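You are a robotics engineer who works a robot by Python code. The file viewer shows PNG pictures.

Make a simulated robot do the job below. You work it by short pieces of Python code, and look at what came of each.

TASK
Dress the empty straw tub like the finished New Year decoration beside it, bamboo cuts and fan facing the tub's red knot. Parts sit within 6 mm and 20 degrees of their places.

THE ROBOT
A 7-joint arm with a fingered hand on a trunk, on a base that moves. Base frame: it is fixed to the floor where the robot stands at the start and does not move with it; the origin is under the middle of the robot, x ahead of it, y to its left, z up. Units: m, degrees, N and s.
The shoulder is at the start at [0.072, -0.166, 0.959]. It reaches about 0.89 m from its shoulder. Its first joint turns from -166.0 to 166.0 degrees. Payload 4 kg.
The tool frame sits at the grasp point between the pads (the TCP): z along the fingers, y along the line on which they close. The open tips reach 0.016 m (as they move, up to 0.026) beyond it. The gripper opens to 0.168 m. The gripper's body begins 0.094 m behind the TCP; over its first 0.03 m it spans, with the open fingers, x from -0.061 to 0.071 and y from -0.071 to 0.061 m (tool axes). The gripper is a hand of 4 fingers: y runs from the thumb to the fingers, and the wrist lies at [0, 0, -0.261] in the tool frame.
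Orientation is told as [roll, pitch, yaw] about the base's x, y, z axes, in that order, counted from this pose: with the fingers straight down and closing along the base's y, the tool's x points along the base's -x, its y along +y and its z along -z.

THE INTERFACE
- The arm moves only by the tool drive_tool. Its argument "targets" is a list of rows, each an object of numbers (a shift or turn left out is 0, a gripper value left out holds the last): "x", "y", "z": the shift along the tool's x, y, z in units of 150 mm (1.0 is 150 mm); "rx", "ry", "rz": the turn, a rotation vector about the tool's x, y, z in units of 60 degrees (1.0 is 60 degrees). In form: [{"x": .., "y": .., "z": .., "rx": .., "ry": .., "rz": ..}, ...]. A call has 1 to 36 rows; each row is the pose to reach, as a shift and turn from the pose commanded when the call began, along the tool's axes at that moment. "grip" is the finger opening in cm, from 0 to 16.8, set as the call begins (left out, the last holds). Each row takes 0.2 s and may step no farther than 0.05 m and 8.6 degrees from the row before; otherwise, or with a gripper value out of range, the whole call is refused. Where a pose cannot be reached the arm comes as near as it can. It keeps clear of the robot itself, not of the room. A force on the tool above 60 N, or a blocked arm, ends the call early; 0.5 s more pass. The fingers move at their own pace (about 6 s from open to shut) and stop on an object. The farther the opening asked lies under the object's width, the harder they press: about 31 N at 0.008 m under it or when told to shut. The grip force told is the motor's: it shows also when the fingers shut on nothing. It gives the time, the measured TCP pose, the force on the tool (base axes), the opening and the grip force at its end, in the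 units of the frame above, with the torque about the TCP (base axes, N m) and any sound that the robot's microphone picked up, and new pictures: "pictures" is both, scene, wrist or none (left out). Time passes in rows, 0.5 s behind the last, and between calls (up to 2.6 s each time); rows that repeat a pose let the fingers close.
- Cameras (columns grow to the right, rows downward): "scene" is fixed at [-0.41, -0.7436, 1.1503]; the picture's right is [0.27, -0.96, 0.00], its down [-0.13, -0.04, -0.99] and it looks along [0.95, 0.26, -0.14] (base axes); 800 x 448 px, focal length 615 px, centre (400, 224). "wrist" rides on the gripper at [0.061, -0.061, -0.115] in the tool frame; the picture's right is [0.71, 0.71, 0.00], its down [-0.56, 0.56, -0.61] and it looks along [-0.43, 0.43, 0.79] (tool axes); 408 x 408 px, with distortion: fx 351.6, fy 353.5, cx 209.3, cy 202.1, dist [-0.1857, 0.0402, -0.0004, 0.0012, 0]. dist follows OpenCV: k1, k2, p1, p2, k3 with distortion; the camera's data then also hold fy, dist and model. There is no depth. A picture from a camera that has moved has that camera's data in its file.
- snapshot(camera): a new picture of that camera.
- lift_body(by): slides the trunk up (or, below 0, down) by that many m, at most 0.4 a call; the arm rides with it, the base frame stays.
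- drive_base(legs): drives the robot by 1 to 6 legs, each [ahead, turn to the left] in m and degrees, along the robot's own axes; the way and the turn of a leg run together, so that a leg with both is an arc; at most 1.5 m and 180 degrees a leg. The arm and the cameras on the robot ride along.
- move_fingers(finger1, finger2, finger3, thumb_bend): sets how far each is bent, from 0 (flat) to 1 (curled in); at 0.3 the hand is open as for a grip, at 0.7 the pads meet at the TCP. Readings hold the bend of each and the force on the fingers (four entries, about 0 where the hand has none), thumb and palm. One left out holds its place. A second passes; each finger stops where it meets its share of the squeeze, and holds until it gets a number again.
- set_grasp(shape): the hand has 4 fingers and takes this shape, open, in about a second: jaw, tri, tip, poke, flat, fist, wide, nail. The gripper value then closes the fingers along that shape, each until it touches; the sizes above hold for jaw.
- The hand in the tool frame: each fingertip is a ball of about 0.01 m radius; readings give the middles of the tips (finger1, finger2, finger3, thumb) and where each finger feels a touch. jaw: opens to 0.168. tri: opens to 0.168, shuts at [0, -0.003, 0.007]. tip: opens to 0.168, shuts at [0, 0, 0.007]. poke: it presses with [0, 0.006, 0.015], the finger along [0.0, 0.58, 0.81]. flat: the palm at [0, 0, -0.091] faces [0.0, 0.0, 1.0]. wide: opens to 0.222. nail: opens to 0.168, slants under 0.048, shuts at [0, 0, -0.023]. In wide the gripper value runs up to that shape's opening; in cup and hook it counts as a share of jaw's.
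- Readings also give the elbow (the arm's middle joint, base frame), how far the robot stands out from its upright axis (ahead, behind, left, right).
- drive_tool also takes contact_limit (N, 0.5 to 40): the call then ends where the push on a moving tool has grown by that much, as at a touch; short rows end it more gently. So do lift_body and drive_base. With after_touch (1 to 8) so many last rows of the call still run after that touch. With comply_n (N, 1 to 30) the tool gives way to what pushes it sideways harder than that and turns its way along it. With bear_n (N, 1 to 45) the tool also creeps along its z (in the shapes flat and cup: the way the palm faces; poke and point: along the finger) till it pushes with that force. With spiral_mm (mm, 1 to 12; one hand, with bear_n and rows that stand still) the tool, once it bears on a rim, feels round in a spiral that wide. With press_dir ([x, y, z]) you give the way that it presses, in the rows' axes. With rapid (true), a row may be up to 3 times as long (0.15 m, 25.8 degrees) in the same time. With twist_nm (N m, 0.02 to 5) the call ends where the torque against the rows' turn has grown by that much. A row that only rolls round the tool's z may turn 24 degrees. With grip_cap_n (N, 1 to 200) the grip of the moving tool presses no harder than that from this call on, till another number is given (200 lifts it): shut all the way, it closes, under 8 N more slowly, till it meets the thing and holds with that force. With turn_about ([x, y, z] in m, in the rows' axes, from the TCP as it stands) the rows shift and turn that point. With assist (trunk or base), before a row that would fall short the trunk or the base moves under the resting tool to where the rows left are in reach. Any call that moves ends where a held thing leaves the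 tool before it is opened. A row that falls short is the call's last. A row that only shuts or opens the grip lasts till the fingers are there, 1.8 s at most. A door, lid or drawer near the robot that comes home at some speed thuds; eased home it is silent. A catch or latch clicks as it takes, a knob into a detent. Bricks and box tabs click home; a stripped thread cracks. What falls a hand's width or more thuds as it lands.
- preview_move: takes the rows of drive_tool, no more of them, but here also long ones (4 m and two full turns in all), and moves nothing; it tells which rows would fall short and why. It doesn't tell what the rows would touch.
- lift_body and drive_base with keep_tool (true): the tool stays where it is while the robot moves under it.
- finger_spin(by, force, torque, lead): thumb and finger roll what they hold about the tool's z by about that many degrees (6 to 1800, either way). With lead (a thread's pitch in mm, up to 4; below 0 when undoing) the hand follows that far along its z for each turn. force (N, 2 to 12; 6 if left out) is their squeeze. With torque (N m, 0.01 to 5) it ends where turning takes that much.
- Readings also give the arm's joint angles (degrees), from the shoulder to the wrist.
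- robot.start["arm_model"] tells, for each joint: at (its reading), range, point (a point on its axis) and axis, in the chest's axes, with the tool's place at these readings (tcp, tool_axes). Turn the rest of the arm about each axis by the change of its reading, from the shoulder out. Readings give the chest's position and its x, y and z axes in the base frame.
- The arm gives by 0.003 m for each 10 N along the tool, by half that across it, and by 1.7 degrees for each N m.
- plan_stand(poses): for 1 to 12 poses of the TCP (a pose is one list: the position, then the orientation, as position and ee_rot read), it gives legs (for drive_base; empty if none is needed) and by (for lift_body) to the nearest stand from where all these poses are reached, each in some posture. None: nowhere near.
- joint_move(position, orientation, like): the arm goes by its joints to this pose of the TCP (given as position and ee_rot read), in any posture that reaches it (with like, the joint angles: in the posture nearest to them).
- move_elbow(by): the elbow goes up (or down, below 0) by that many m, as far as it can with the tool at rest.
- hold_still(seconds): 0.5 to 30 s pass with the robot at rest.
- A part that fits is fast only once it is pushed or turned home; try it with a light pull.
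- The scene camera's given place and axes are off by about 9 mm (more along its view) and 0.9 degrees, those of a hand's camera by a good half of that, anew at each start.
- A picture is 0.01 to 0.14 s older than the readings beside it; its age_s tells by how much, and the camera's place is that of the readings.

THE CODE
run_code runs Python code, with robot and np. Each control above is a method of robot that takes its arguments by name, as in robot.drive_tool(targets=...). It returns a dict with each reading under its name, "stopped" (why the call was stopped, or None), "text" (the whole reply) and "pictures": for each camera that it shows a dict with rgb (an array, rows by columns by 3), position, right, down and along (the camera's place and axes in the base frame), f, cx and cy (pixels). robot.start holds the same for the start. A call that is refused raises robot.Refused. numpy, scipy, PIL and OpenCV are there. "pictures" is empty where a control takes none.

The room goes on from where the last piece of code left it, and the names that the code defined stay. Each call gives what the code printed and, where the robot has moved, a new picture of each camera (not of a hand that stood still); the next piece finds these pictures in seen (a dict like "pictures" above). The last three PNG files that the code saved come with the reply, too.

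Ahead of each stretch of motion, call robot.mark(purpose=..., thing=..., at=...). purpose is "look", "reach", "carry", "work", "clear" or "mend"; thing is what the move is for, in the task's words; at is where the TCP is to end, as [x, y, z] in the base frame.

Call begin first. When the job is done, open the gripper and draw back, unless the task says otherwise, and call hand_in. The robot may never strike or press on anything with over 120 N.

Request:
begin()

```text
The code runs in /workdir/runs/start0.
time: 0.0
position: [0.2447, -0.4111, 1.0785]
ee_rot: [0.0, 0.0, 0.0]
wrist_force: [-0.3, 0.3, 0.5]
wrist_torque: [0.02, 0.02, 0.02]
finger_gap: 0.1679
gripper_force: 0.1
shape: jaw
bend: [0.3, 0.3, 0.3, 0.3]
finger forces: [0.1, 0.1, 0.0, 0.0, 0.0, 0.1]
fingertips: [[0.0932, 0.0, 0.0068], [0.0002, 0.0922, 0.0068], [-0.0932, 0.0001, 0.0072], [-0.0002, -0.0932, 0.007]]
joint angles: [85.9, -25.1, -3.4, 93.4, -25.1, 90.0, -125.6]
elbow: [0.0796, -0.182, 1.3016]
trunk travel left (down, up): [-0.522, 0.068]
robot x, y, heading: [-0.003, 0.0009, -0.2]
stands out: [0.351, 0.255, 0.267, 0.517]
chest position: [0.0, -0.0, 1.038]
chest axes: [[1.0, 0.0, 0.0], [0.0, 1.0, 0.0001], [0.0, -0.0001, 1.0]]
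at 0 s; pictures: scene, wrist
```

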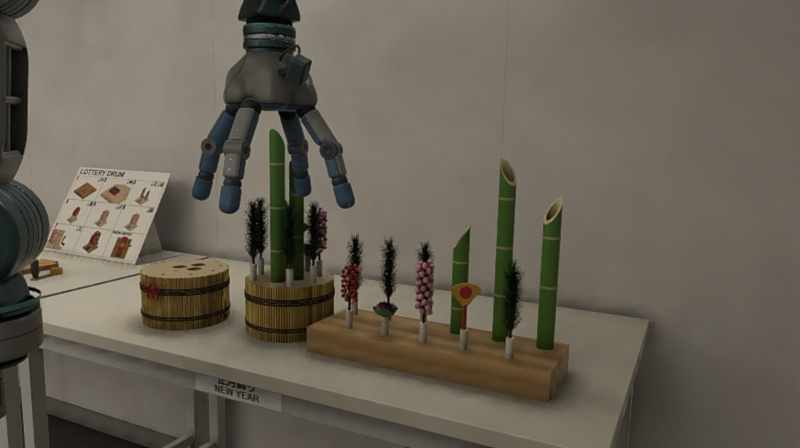

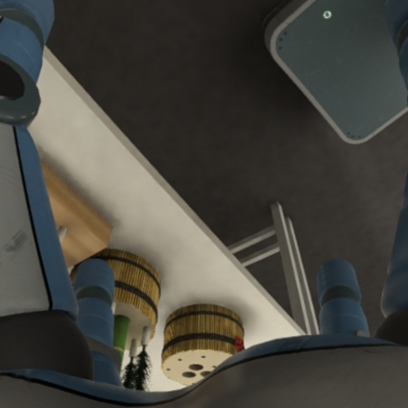

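```python
import numpy as np, cv2
from PIL import Image
s=robot.start
for k,v in s.items():
    if k not in('pictures','text'): print(k,v)
for c,p in s['pictures'].items():
    print(c,{k:v for k,v in p.items() if k!='rgb'})
im=s['pictures']['scene']['rgb']
Image.fromarray(im[110:360,120:380]).resize((1300,1250),Image.BICUBIC).save('a.png')
Image.fromarray(im[140:420,290:600]).resize((1395,1260),Image.BICUBIC).save('b.png')
Image.fromarray(s['pictures']['wrist']['rgb']).resize((1224,1224),Image.BICUBIC).save('c.png')
```

```text
stopped None
time 0.0
position [0.2447, -0.4111, 1.0785]
ee_rot [0.0, 0.0, 0.0]
wrist_force [-0.3, 0.3, 0.5]
wrist_torque [0.02, 0.02, 0.02]
finger_gap 0.1679
gripper_force 0.1
shape jaw
bend [0.3, 0.3, 0.3, 0.3]
finger forces [0.1, 0.1, 0.0, 0.0, 0.0, 0.1]
fingertips [[0.0932, 0.0, 0.0068], [0.0002, 0.0922, 0.0068], [-0.0932, 0.0001, 0.0072], [-0.0002, -0.0932, 0.007]]
joint angles [85.9, -25.1, -3.4, 93.4, -25.1, 90.0, -125.6]
elbow [0.0796, -0.182, 1.3016]
trunk travel left (down, up) [-0.522, 0.068]
robot x, y, heading [-0.003, 0.0009, -0.2]
stands out [0.351, 0.255, 0.267, 0.517]
chest position [0.0, -0.0, 1.038]
chest axes [[1.0, 0.0, 0.0], [0.0, 1.0, 0.0001], [0.0, -0.0001, 1.0]]
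arm_model {'at': [85.88, -25.12, -3.43, 93.43, -25.15, 90.0, -125.62], 'range': [[-164.0, 164.0], [-135.0, 135.0], [-84.0, 118.0], [2.0, 147.0], [-84.0, 84.0], [-115.0, 115.0], [-172.0, 172.0]], 'point': [[0.06, 0.0001, -0.1597], [0.0719, -0.1655, -0.0797], [0.0719, -0.1655, 0.0001], [0.0818, -0.1831, 0.264], [0.1851, -0.3677, 0.3], [0.246, -0.4113, 0.3], [0.246, -0.4113, 0.23]], 'axis': [[0.0, -0.0001, -1.0], [0.0, -0.0001, -1.0], [0.8727, 0.4883, -0.0001], [0.8727, 0.4883, -0.0001], [0.0, -0.0001, -1.0], [0.5824, 0.8129, -0.0001], [0.0, -0.0001, -1.0]], 'slides': [False, False, False, False, False, False, False], 'tcp': [0.246, -0.4113, 0.0392], 'tool_axes': [[-1.0, 0.0001, 0.0], [0.0001, 1.0, -0.0001], [0.0, -0.0001, -1.0]]}
scene {'position': array([-0.41  , -0.7436,  1.1503]), 'right': array([ 0.2658, -0.964 ,  0.    ]), 'down': array([-0.1347, -0.0371, -0.9902]), 'along': array([ 0.9546,  0.2632, -0.1397]), 'f': 615.4, 'cx': 400.0, 'cy': 224.0, 'age_s': 0.033}
wrist {'position': array([ 0.1843, -0.4717,  1.1938]), 'right': array([-7.073e-01,  7.069e-01,  5.000e-04]), 'down': array([0.558 , 0.5579, 0.6143]), 'along': array([ 0.434 ,  0.4348, -0.7891]), 'f': 351.6, 'cx': 209.3, 'cy': 202.1, 'fy': 353.5, 'dist': array([-0.1857,  0.0402, -0.0004,  0.0012,  0.    ]), 'model': 'radial', 'age_s': 0.051}
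at 0 s; pictures: a.png, b.png, c.png
```

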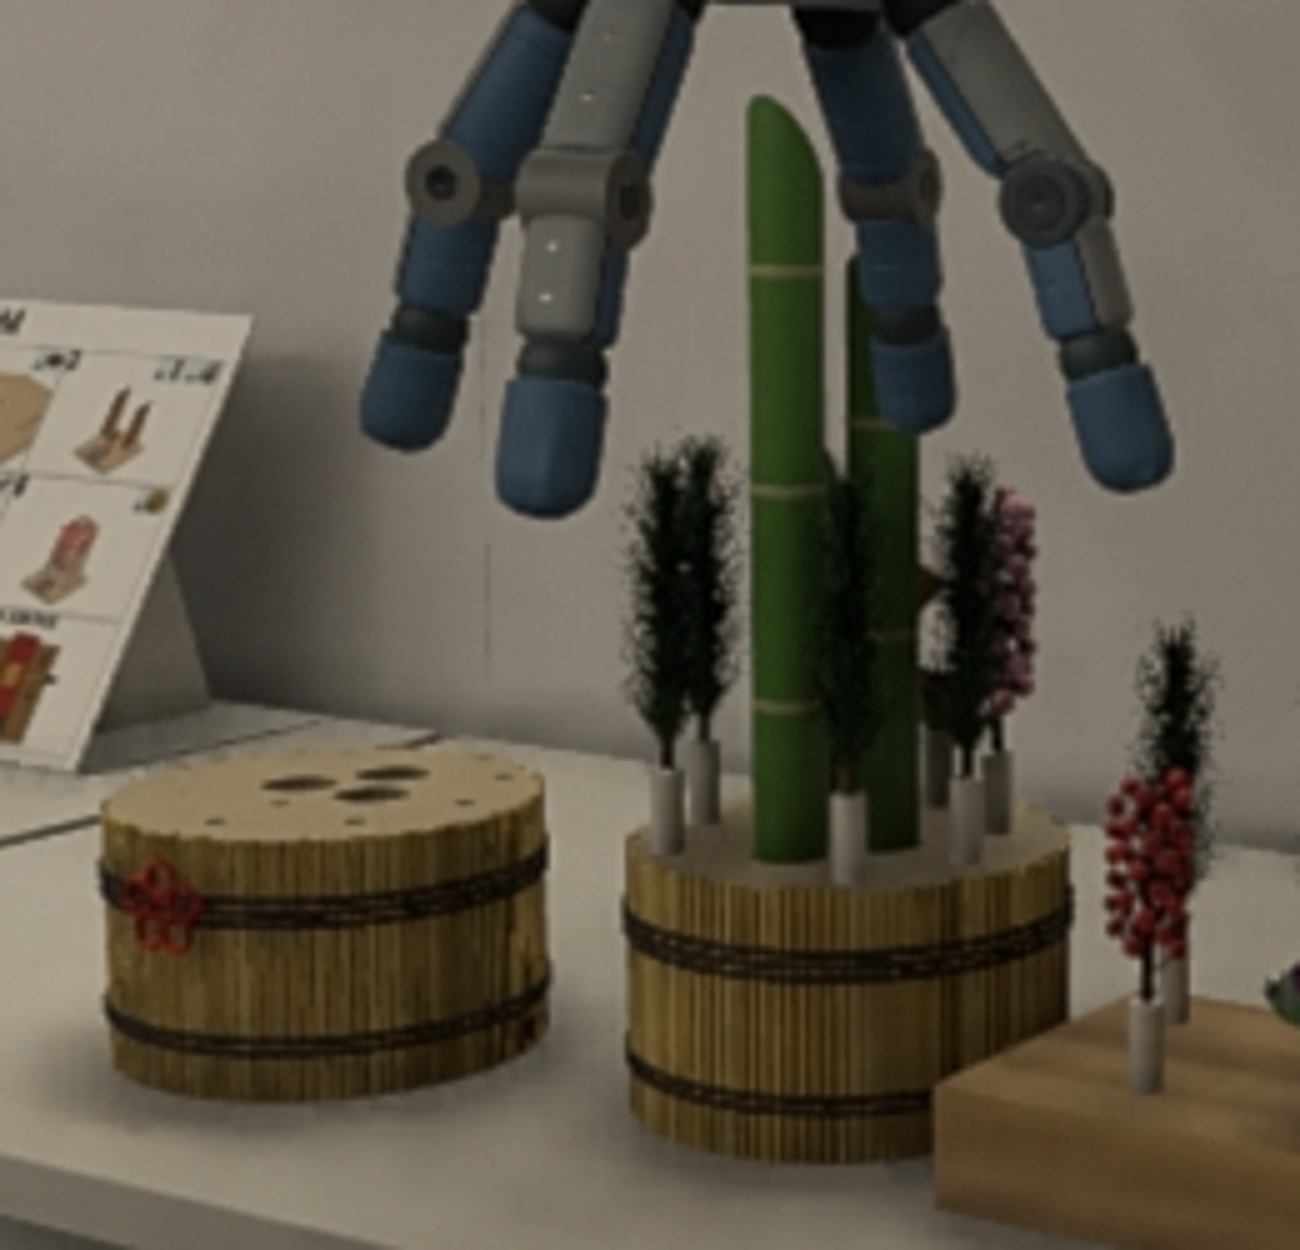

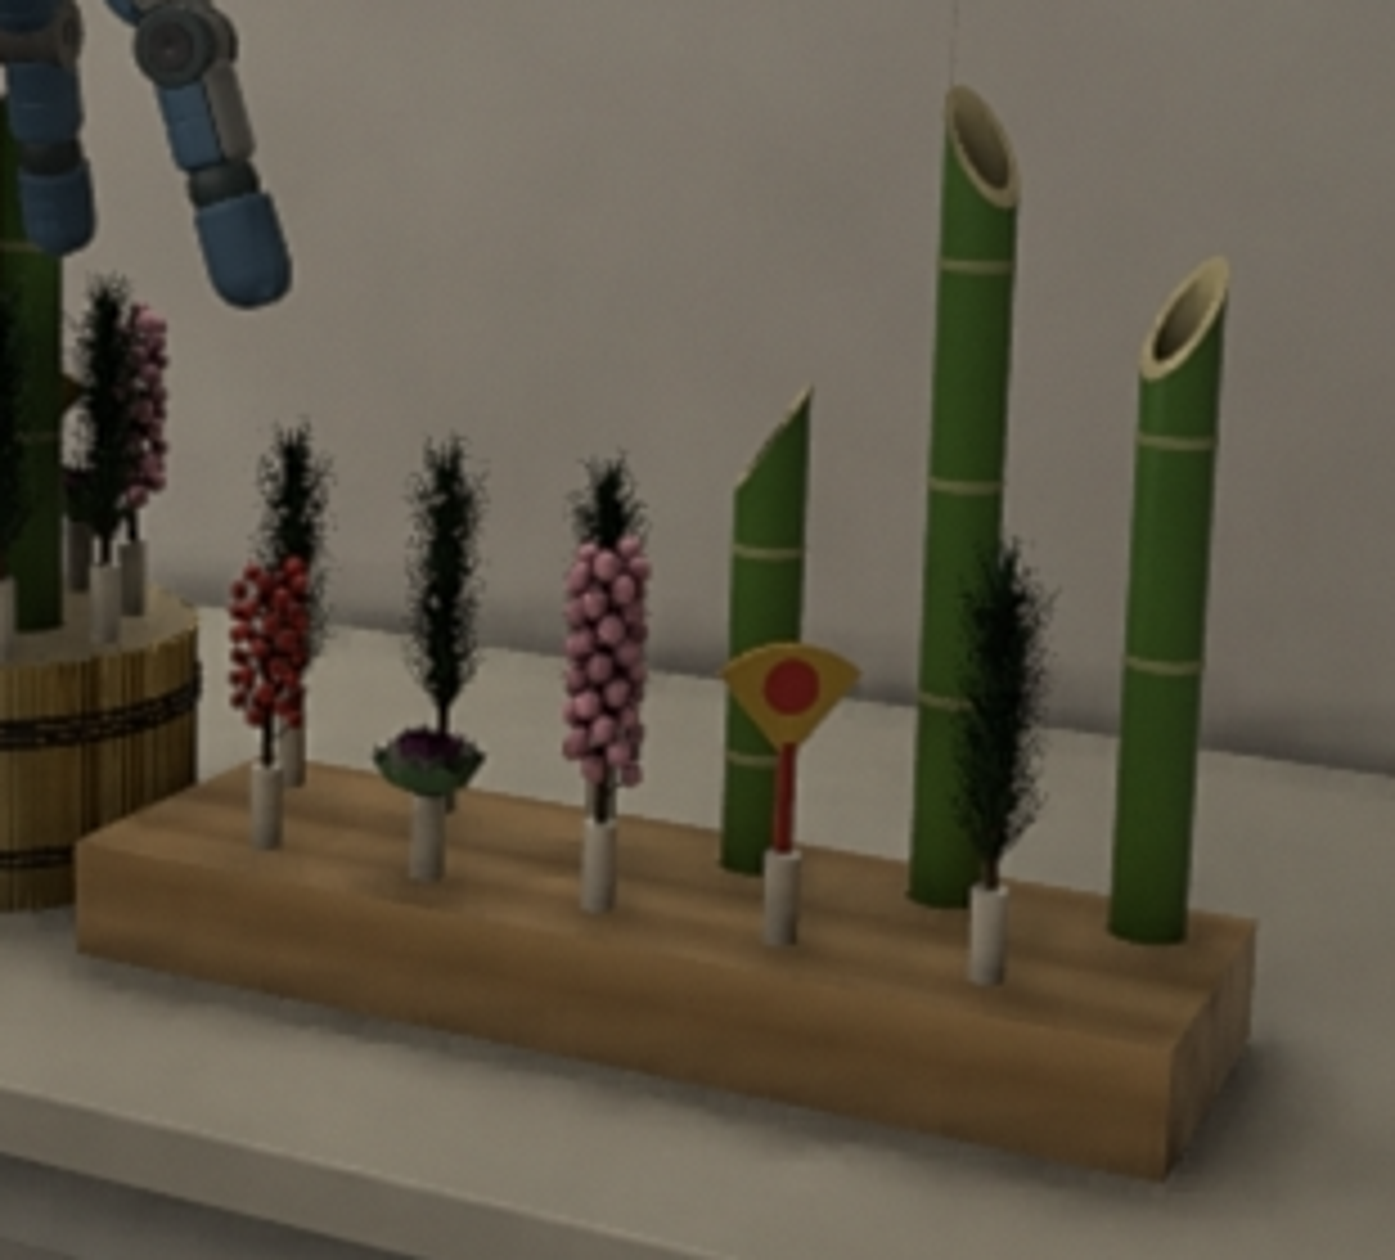

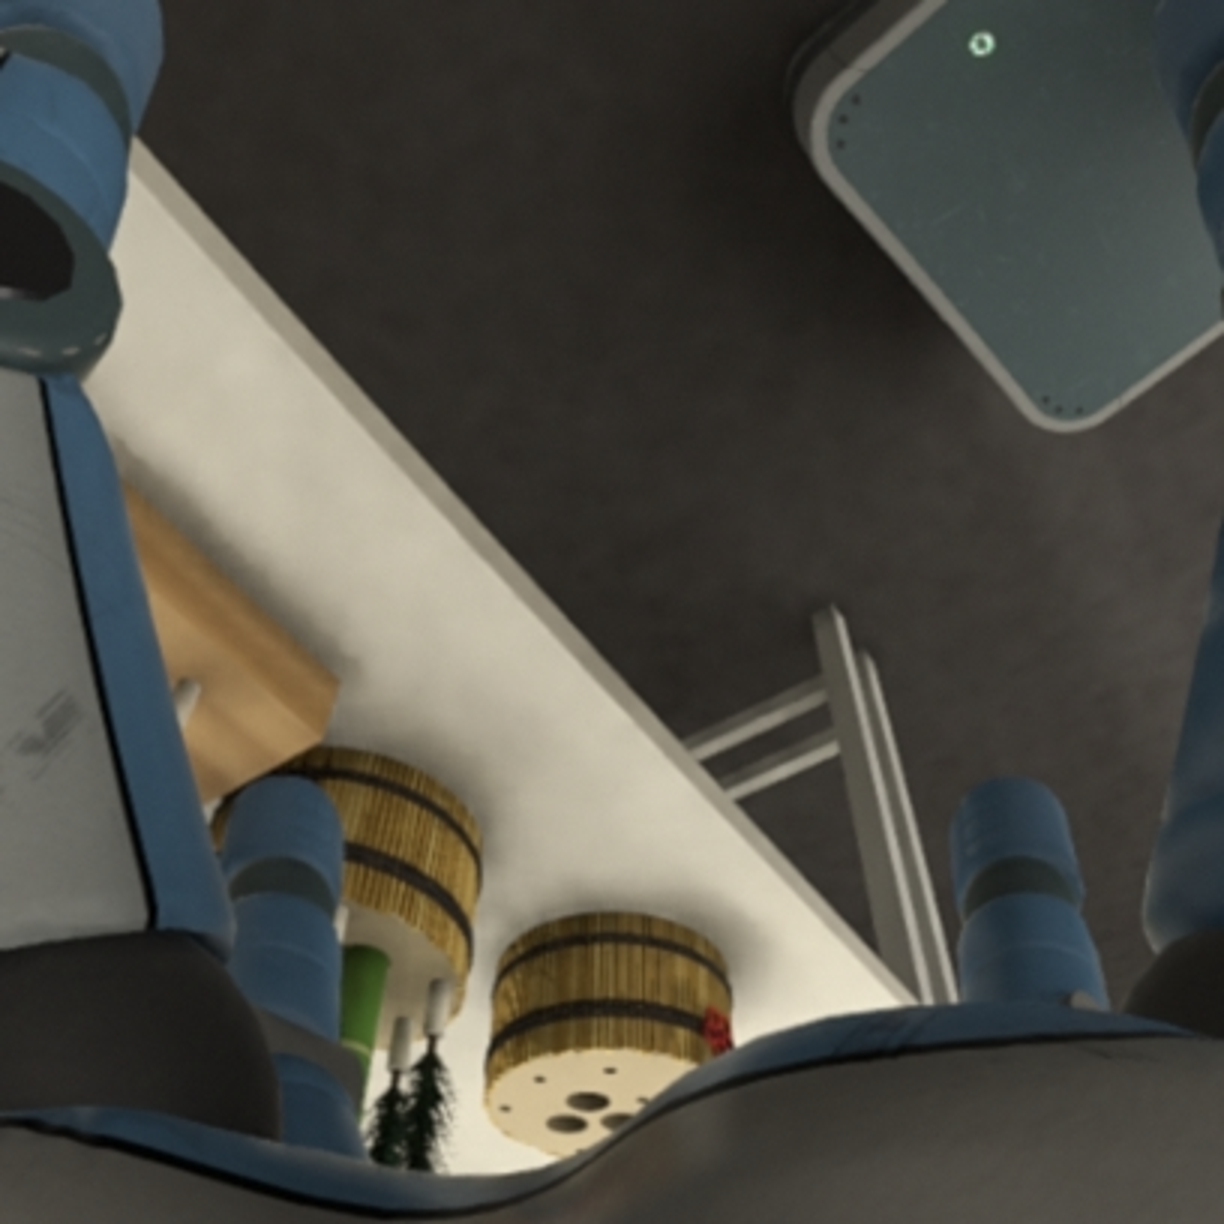

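```python
from scipy.spatial.transform import Rotation as Rot
from scipy.optimize import least_squares
import pickle, time
def snap(cam,n=1):
    ims=[]
    for i in range(n):
        r=robot.snapshot(camera=cam)
        p=r['pictures'][cam]
        ims.append(p['rgb'].astype(float))
    p=dict(p); p['avg']=np.mean(ims,0)
    p['r']={k:v for k,v in r.items() if k not in ('pictures',)}
    return p
def camR(p): return np.stack([p['right'],p['down'],p['along']],1)
def Kof(p): return np.array([[p['f'],0,p['cx']],[0,p.get('fy',p['f']),p['cy']],[0,0,1]])
def ray(p,uv):
    uv=np.array(uv,float).reshape(-1,1,2)
    d=np.array(p.get('dist',np.zeros(5)),float)
    n=cv2.undistortPointsIter(uv,Kof(p),d,None,None,(cv2.TERM_CRITERIA_COUNT|cv2.TERM_CRITERIA_EPS,50,1e-9)).reshape(-1,2)
    v=np.c_[n,np.ones(len(n))]@camR(p).T
    v/=np.linalg.norm(v,axis=1)[:,None]
    return v.squeeze()
def proj(p,X):
    X=np.array(X,float).reshape(-1,3)
    c=(X-p['position'])@camR(p)
    x=c[:,0]/c[:,2];y=c[:,1]/c[:,2]
    k1,k2,p1,p2,k3=p.get('dist',np.zeros(5))
    r2=x*x+y*y; g=1+k1*r2+k2*r2**2+k3*r2**3
    xd=x*g+2*p1*x*y+p2*(r2+2*x*x); yd=y*g+p1*(r2+2*y*y)+2*p2*x*y
    return np.c_[p['f']*xd+p['cx'],p.get('fy',p['f'])*yd+p['cy']].squeeze()
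def onz(p,uv,z):
    v=ray(p,uv).reshape(-1,3); t=(z-p['position'][2])/v[:,2]
    return (p['position']+v*t[:,None]).squeeze()
def tri(obs):
    A=np.zeros((3,3));b=np.zeros(3)
    for p,uv in obs:
        v=ray(p,uv);M=np.eye(3)-np.outer(v,v);A+=M;b+=M@p['position']
    X=np.linalg.solve(A,b)
    return X,[np.round(proj(p,X)-uv,1) for p,uv in obs]
def crop(p,x0,y0,x1,y1,sc,name,gain=1.0,gamma=1.0,pts=None,grid=10):
    a=p['avg'] if 'avg' in p else p['rgb'].astype(float)
    a=np.clip(255*(a*gain/255)**gamma,0,255).astype(np.float32)[y0:y1,x0:x1]
    a=np.clip(cv2.resize(a,None,fx=sc,fy=sc,interpolation=cv2.INTER_CUBIC),0,255).astype(np.uint8).copy()
    if grid:
        for x in range((x0//grid+1)*grid,x1,grid):
            X=int((x-x0+.5)*sc); cv2.line(a,(X,0),(X,8),(0,255,255),1); cv2.putText(a,str(x),(X-14,22),0,0.42,(0,255,255),1)
        for y in range((y0//grid+1)*grid,y1,grid):
            Y=int((y-y0+.5)*sc); cv2.line(a,(0,Y),(8,Y),(0,255,255),1); cv2.putText(a,str(y),(10,Y+4),0,0.42,(0,255,255),1)
    if pts is not None:
        for q in np.array(pts).reshape(-1,2):
            if np.all(np.abs(q)<5000): cv2.circle(a,(int((q[0]-x0+.5)*sc),int((q[1]-y0+.5)*sc)),2,(255,0,255),-1)
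    Image.fromarray(a).save(name)
t=time.time()
S0=snap('scene',12); W0=snap('wrist',8)
print(time.time()-t, S0['r'])
crop(S0,130,245,240,340,12,'a.png',gain=1.5)
crop(S0,235,185,345,300,11,'b.png',gain=1.6,gamma=0.7)
crop(W0,150,295,260,400,11,'c.png')
```

```text
5.921524524688721 {'stopped': None, 'text': 'taken', 'taken': ''}
at 0 s; pictures: a.png, b.png, c.png
```

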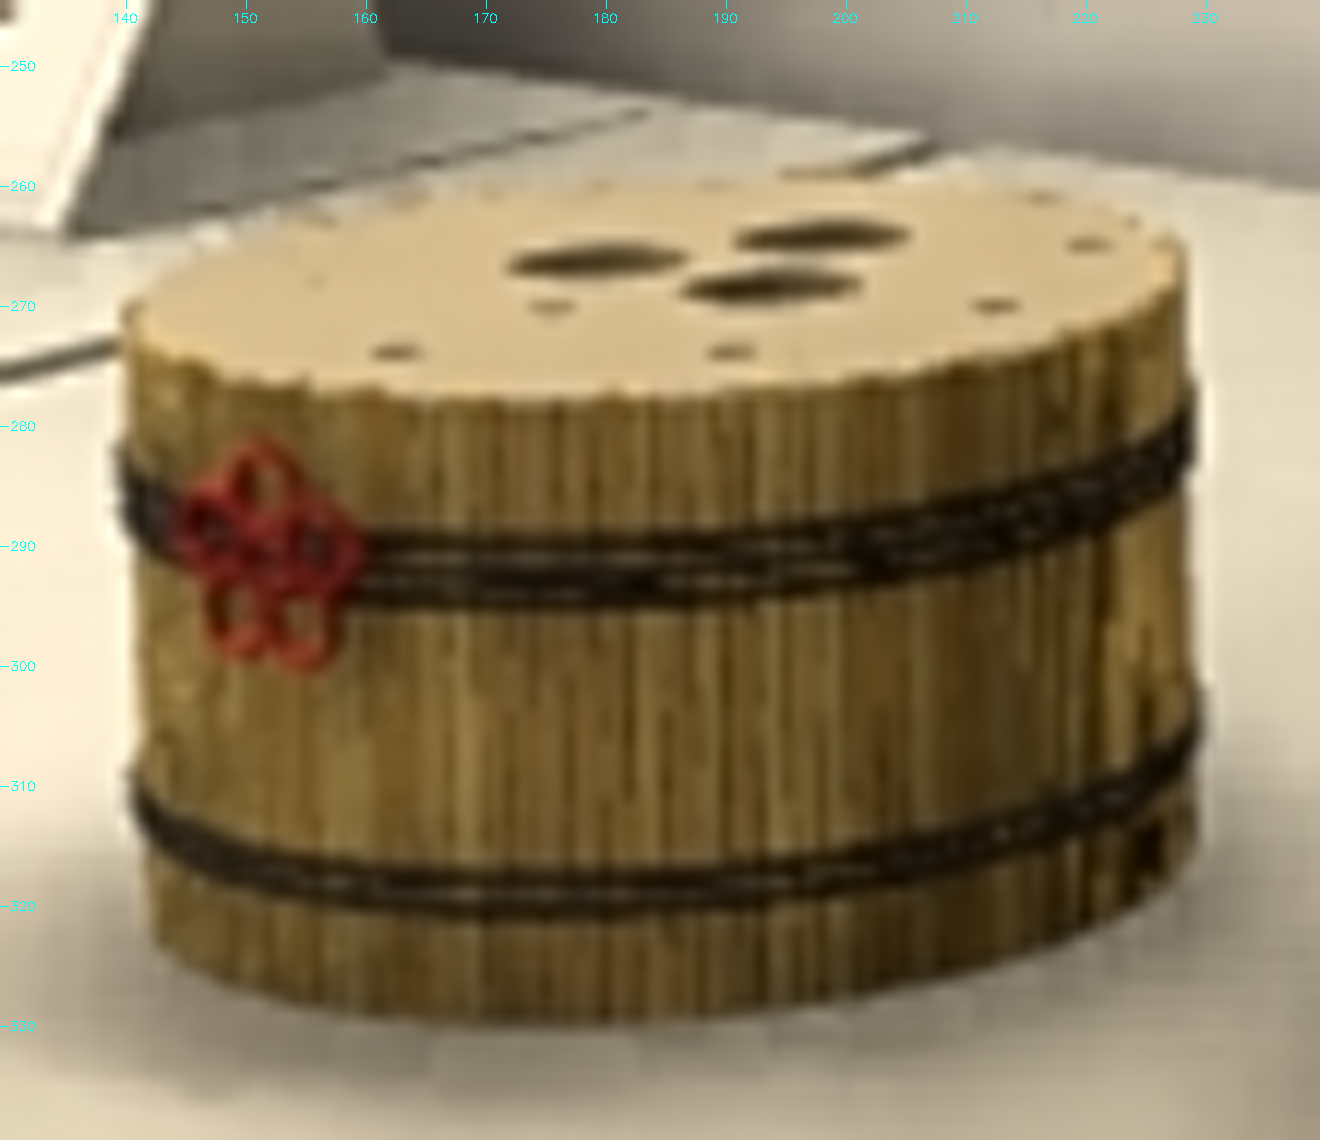

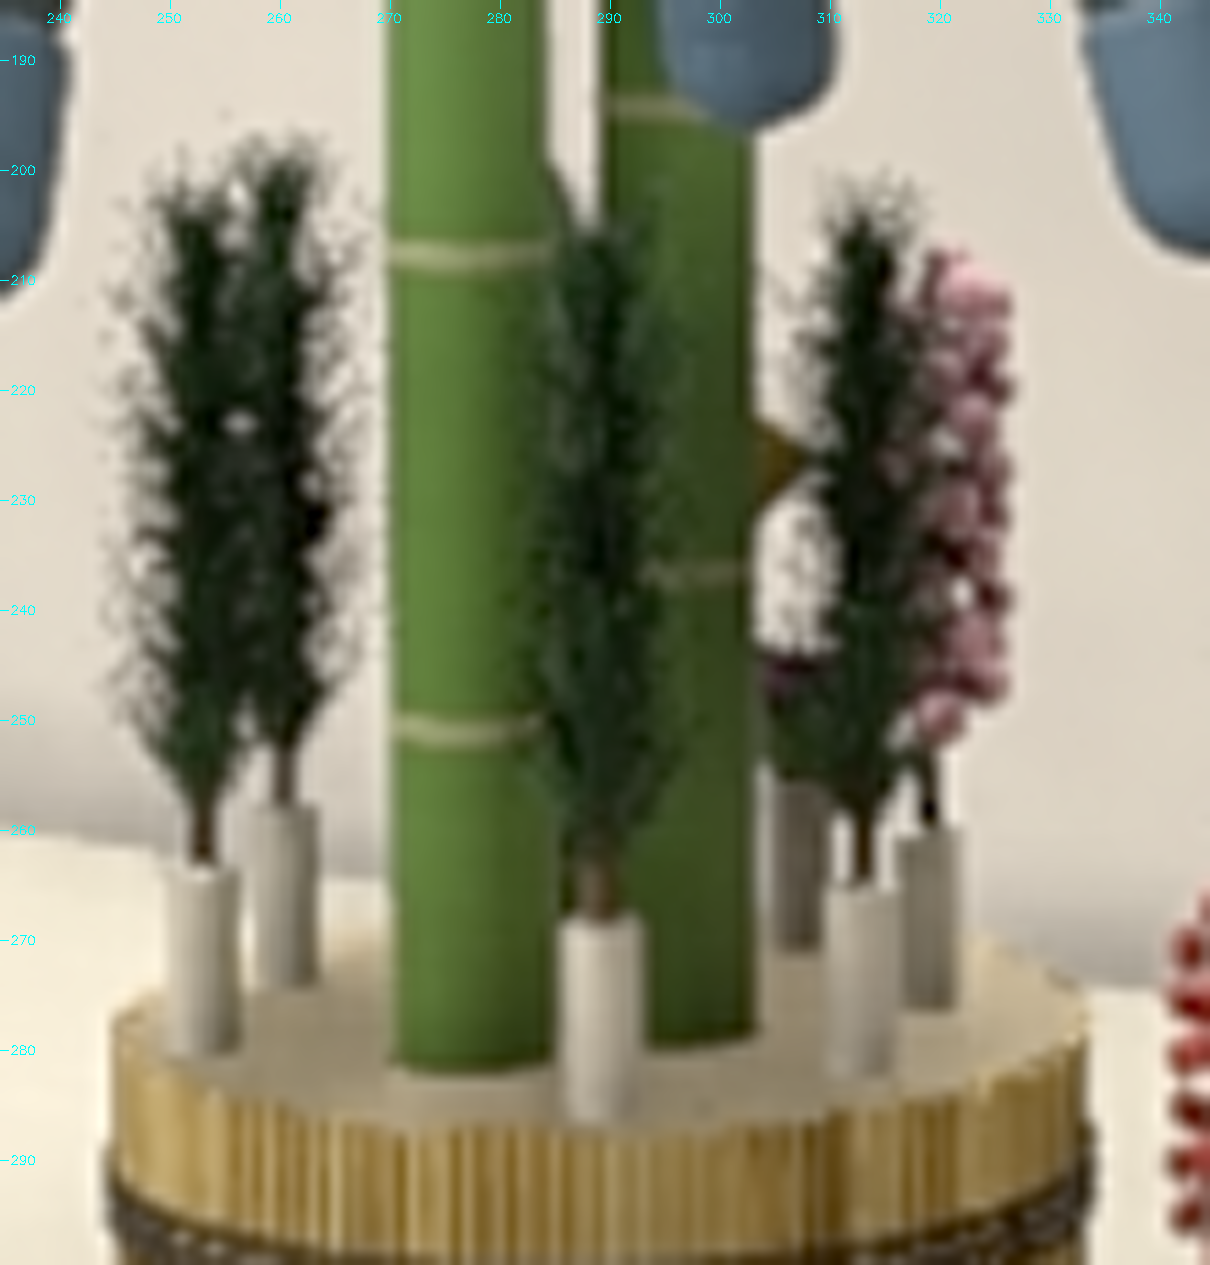

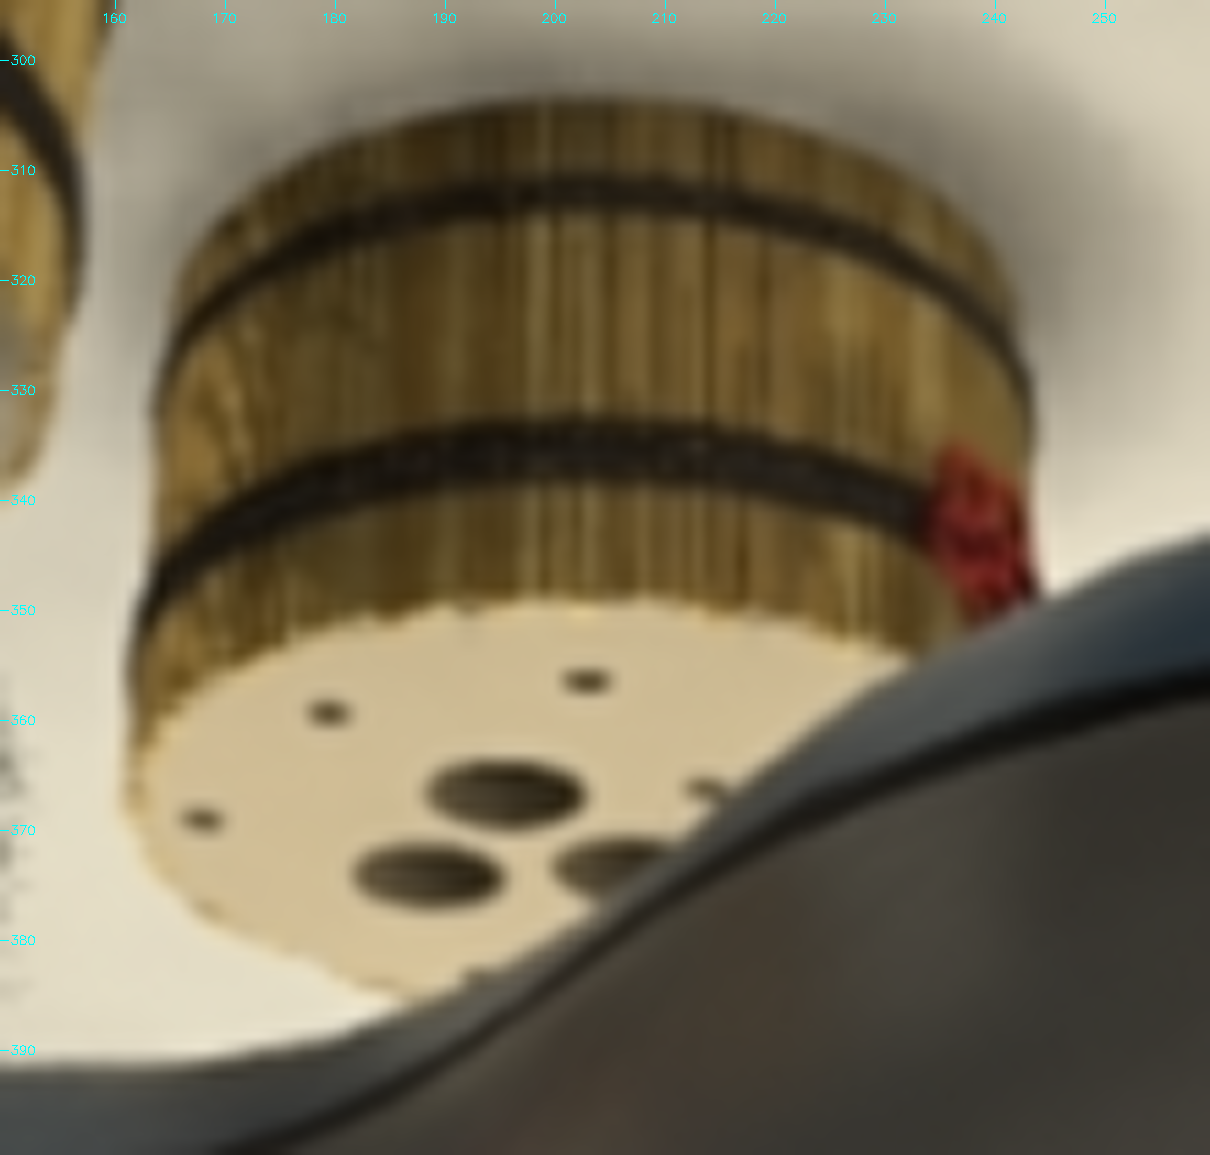

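```python
pairs={'h1':((190.4,273.9),(203,356.4)),'h2':((212.4,269.9),(179.4,359.3)),'h3':((220.1,264.8),(167.9,369)),'fan':((175.4,270),(213.8,366.2)),
'B1':((193.6,268.3),(195.6,366.7)),'B2':((197.9,264.1),(188.7,374.1)),'knot':((151.6,290.8),(238.5,343.5)),
'rackTL':((306.8,327.5),(107.5,245.5)),'rackBL':((306.8,350.5),(112.5,227.5)),'berry':((348.7,328),(62.5,228)),'mp1':((253,279.8),(146.3,327.5)),'mp2':((260.4,273.8),(133.6,339.5))}
for k,(a,b) in pairs.items():
    X,e=tri([(S0,a),(W0,b)]);print(k,X.round(4),e)
crop(S0,295,225,445,370,9,'a.png',gain=1.5,gamma=0.8)
crop(S0,435,270,585,410,9,'b.png',gain=1.5,gamma=0.8)
crop(S0,435,150,585,290,9,'c.png',gain=1.5,gamma=0.8)
```

```text
h1 [ 0.6115 -0.0491  0.8836] [array([4.7, 1.9]), array([4.4, 2.8])]
h2 [ 0.6448 -0.0766  0.887 ] [array([4.6, 1.5]), array([4.4, 2.4])]
h3 [ 0.6884 -0.0671  0.8882] [array([4.4, 1.3]), array([4.3, 2.2])]
fan [ 0.6235 -0.008   0.8855] [array([5. , 2.4]), array([4.6, 3.1])]
B1 [ 0.6475 -0.0329  0.8862] [array([4.8, 2. ]), array([4.5, 2.8])]
B2 [ 0.6769 -0.0234  0.8884] [array([4.7, 1.9]), array([4.4, 2.7])]
knot [0.5693 0.0059 0.8547] [array([6., 3.]), array([5.3, 3.7])]
rackTL [ 0.5569 -0.3119  0.8192] [array([ 2.8, -0.3]), array([3.1, 0.7])]
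rackBL [ 0.5588 -0.311   0.7765] [array([ 3.2, -0.4]), array([3.4, 0.8])]
berry [ 0.5772 -0.3818  0.8186] [array([ 2.3, -0.6]), array([2.8, 0.3])]
mp1 [ 0.604  -0.1862  0.885 ] [array([3.9, 0.5]), array([4.1, 1.6])]
mp2 [ 0.6471 -0.1791  0.8869] [array([4. , 0.4]), array([4.3, 1.5])]
at 0 s; pictures: a.png, b.png, c.png
```

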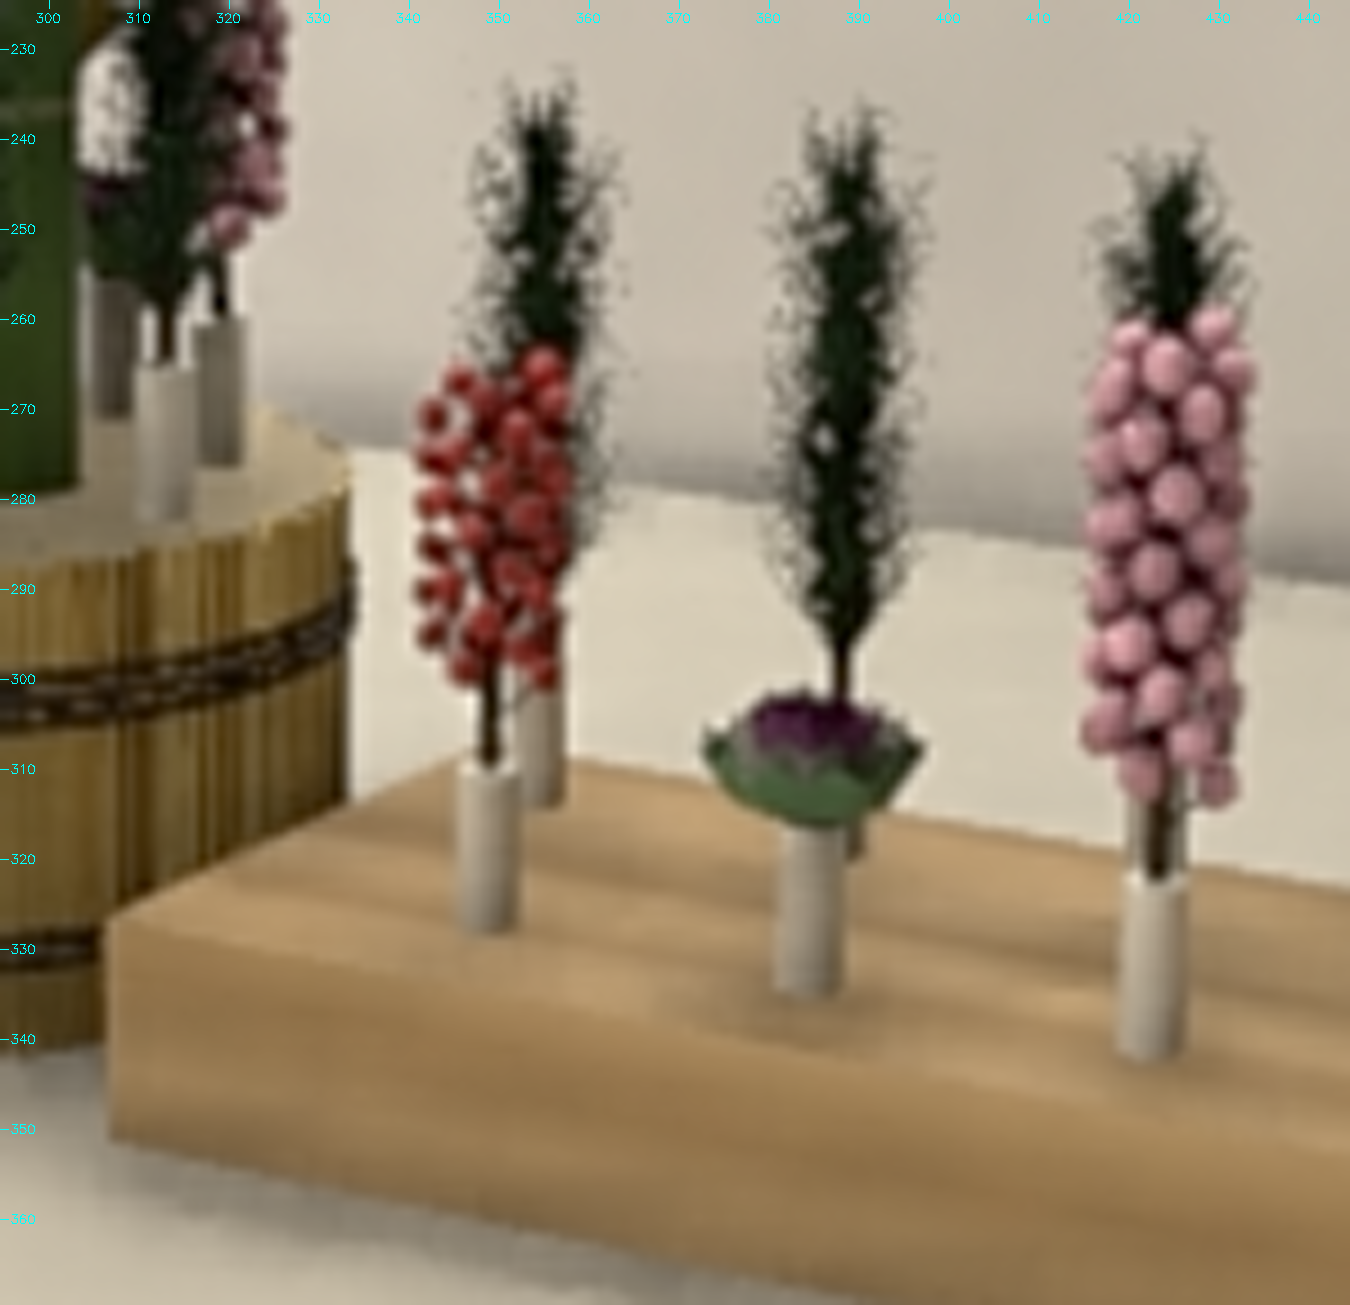

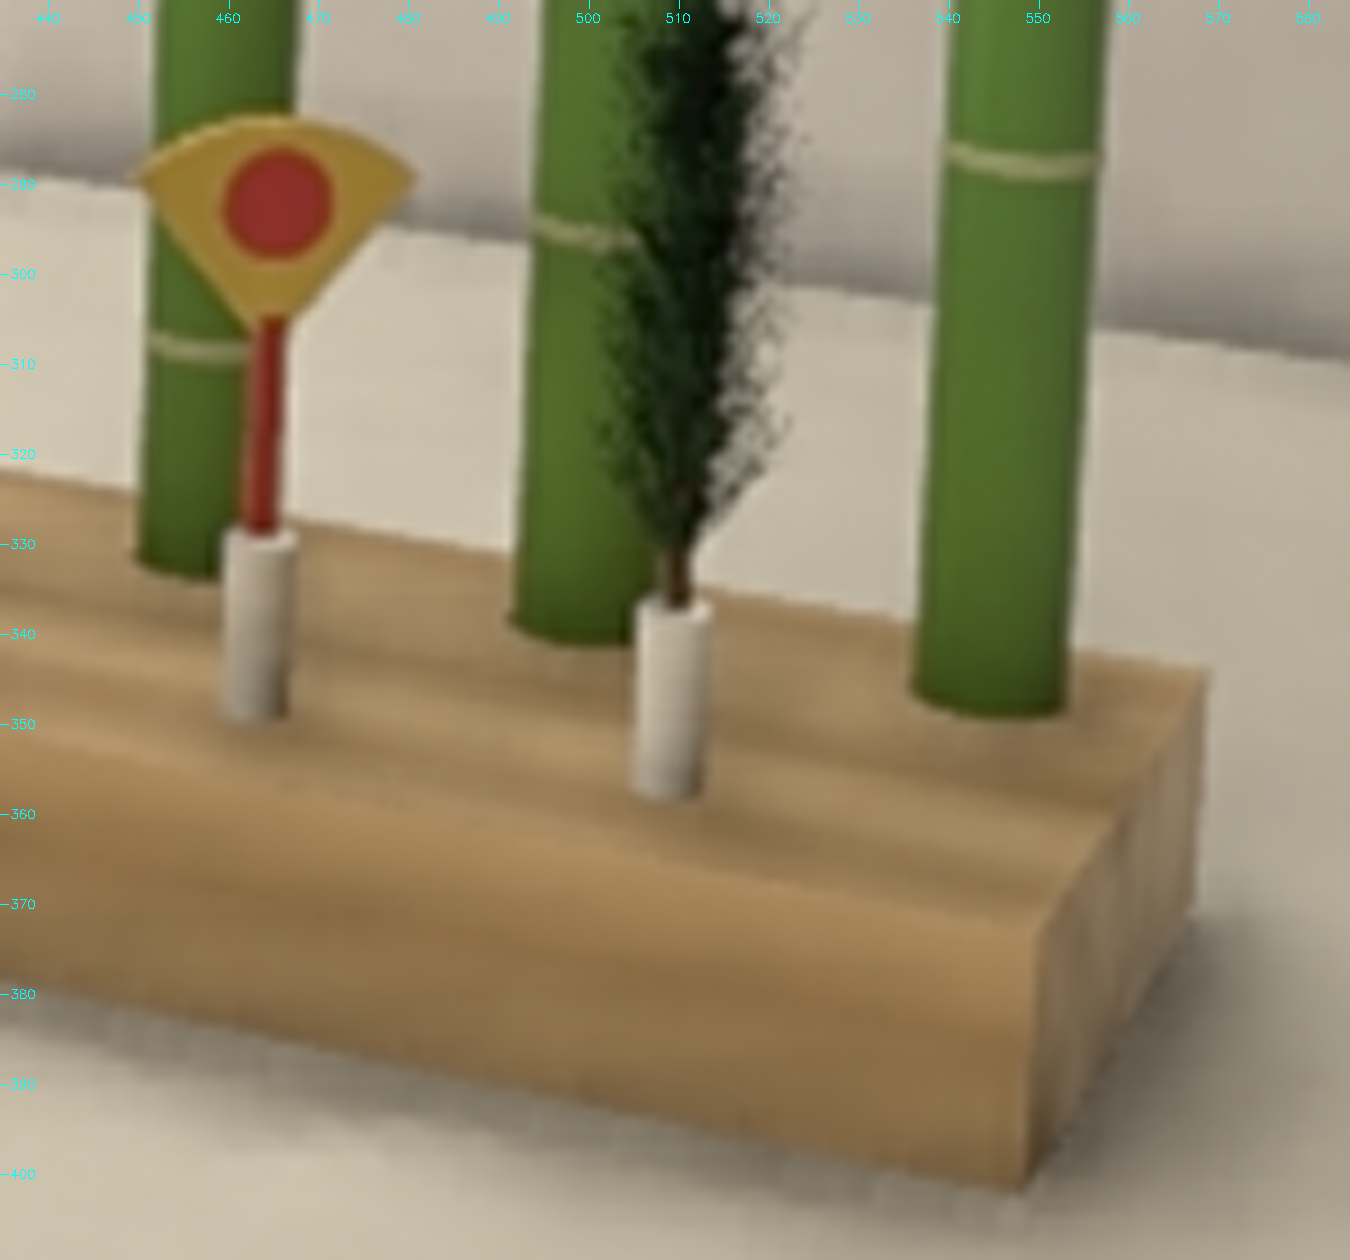

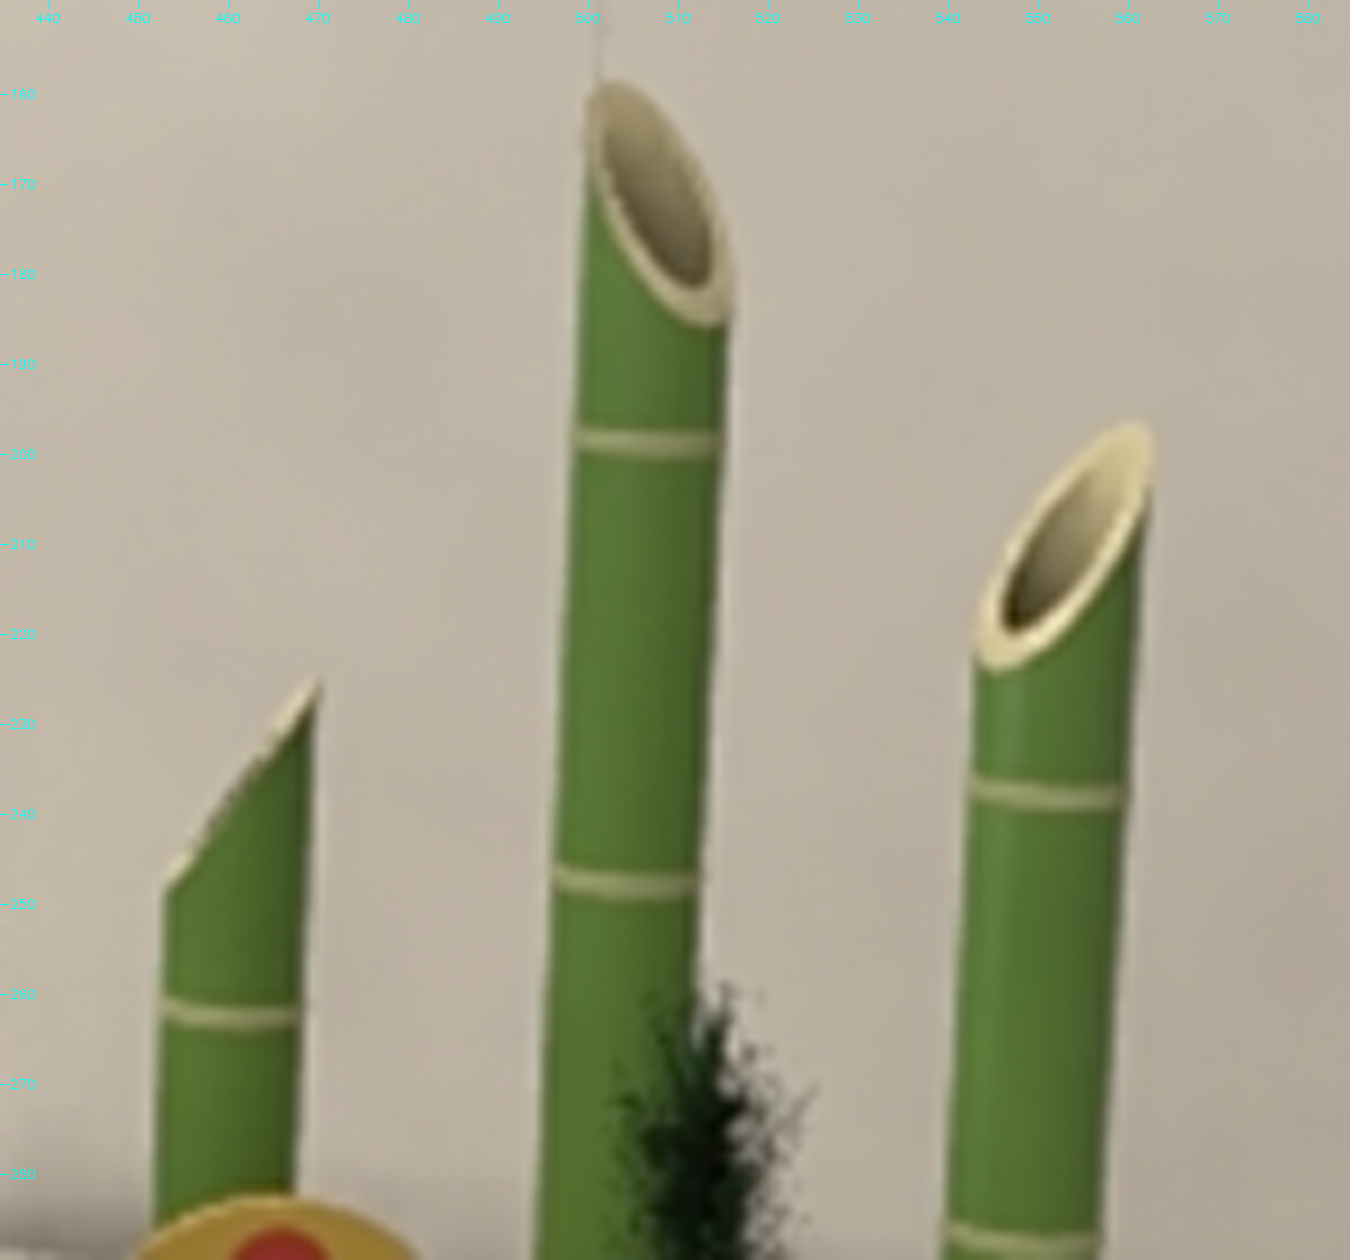

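```python
def corr(p,e):
    # e: rotvec(3) and shift(3) in camera axes
    q=dict(p); R=camR(p); U,_,Vt=np.linalg.svd(R); R=U@Vt
    q['position']=p['position']+R@e[3:6]
    R2=R@Rot.from_rotvec(e[:3]).as_matrix()
    q['right'],q['down'],q['along']=R2.T
    return q
crop(S0,180,20,370,225,6,'a.png',gain=1.6,gamma=0.8,pts=proj(S0,[np.array(s['position'])+np.array([-t[0],t[1],-t[2]]) for t in s['fingertips']]+[np.array(s['position'])+[0,0,z] for z in (0,.091,.145)]))
crop(W0,0,0,408,408,3,'b.png',grid=20,pts=proj(W0,[np.array(s['position'])+np.array([-t[0],t[1],-t[2]]) for t in s['fingertips']]))
names=list(pairs)
def res(x):
    a=corr(S0,x[:6]);b=corr(W0,x[6:12]);P=x[12:].reshape(-1,3);r=[]
    for k,X in zip(names,P):
        sg=0.3 if k[0] in 'hfB' else 1.0
        r+=list((proj(a,X)-pairs[k][0])/sg)+list((proj(b,X)-pairs[k][1])/sg)
    z=P[[0,1,2,3,4,5,10,11],2]; r+=list((z-z.mean())/0.0003)
    r+=list((P[7,:2]-P[8,:2])/0.0005)+[(P[7,2]-P[9,2])/0.0005]
    r+=list(x[:3]/0.01)+list(x[3:6]/0.007)+list(x[6:9]/0.006)+list(x[9:12]/0.004)
    return np.array(r)
x0=np.r_[np.zeros(12),np.concatenate([tri([(S0,a),(W0,b)])[0] for a,b in pairs.values()])]
o=least_squares(res,x0); print(o.cost,np.degrees(o.x[:3]),o.x[3:6],np.degrees(o.x[6:9]),o.x[9:12])
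for k,X in zip(names,o.x[12:].reshape(-1,3)): print(k,X.round(4))
```

```text
4.892090105874297 [-0.56191486  0.30499106 -0.88656541] [0.00158535 0.00115543 0.00052951] [-0.13502246  0.08054338  0.03793307] [ 0.00050882  0.00036466 -0.00021986]
h1 [ 0.6445 -0.0269  0.8597]
h2 [ 0.687  -0.0503  0.8597]
h3 [ 0.7367 -0.038   0.8597]
fan [0.6598 0.0184 0.8598]
B1 [ 0.6874 -0.0059  0.8597]
B2 [0.7235 0.0077 0.8598]
knot [0.5965 0.0273 0.8307]
rackTL [ 0.5859 -0.304   0.7939]
rackBL [ 0.5859 -0.304   0.7504]
berry [ 0.6068 -0.3776  0.7939]
mp1 [ 0.6411 -0.168   0.8597]
mp2 [ 0.6913 -0.1581  0.8597]
at 0 s; pictures: a.png, b.png
```

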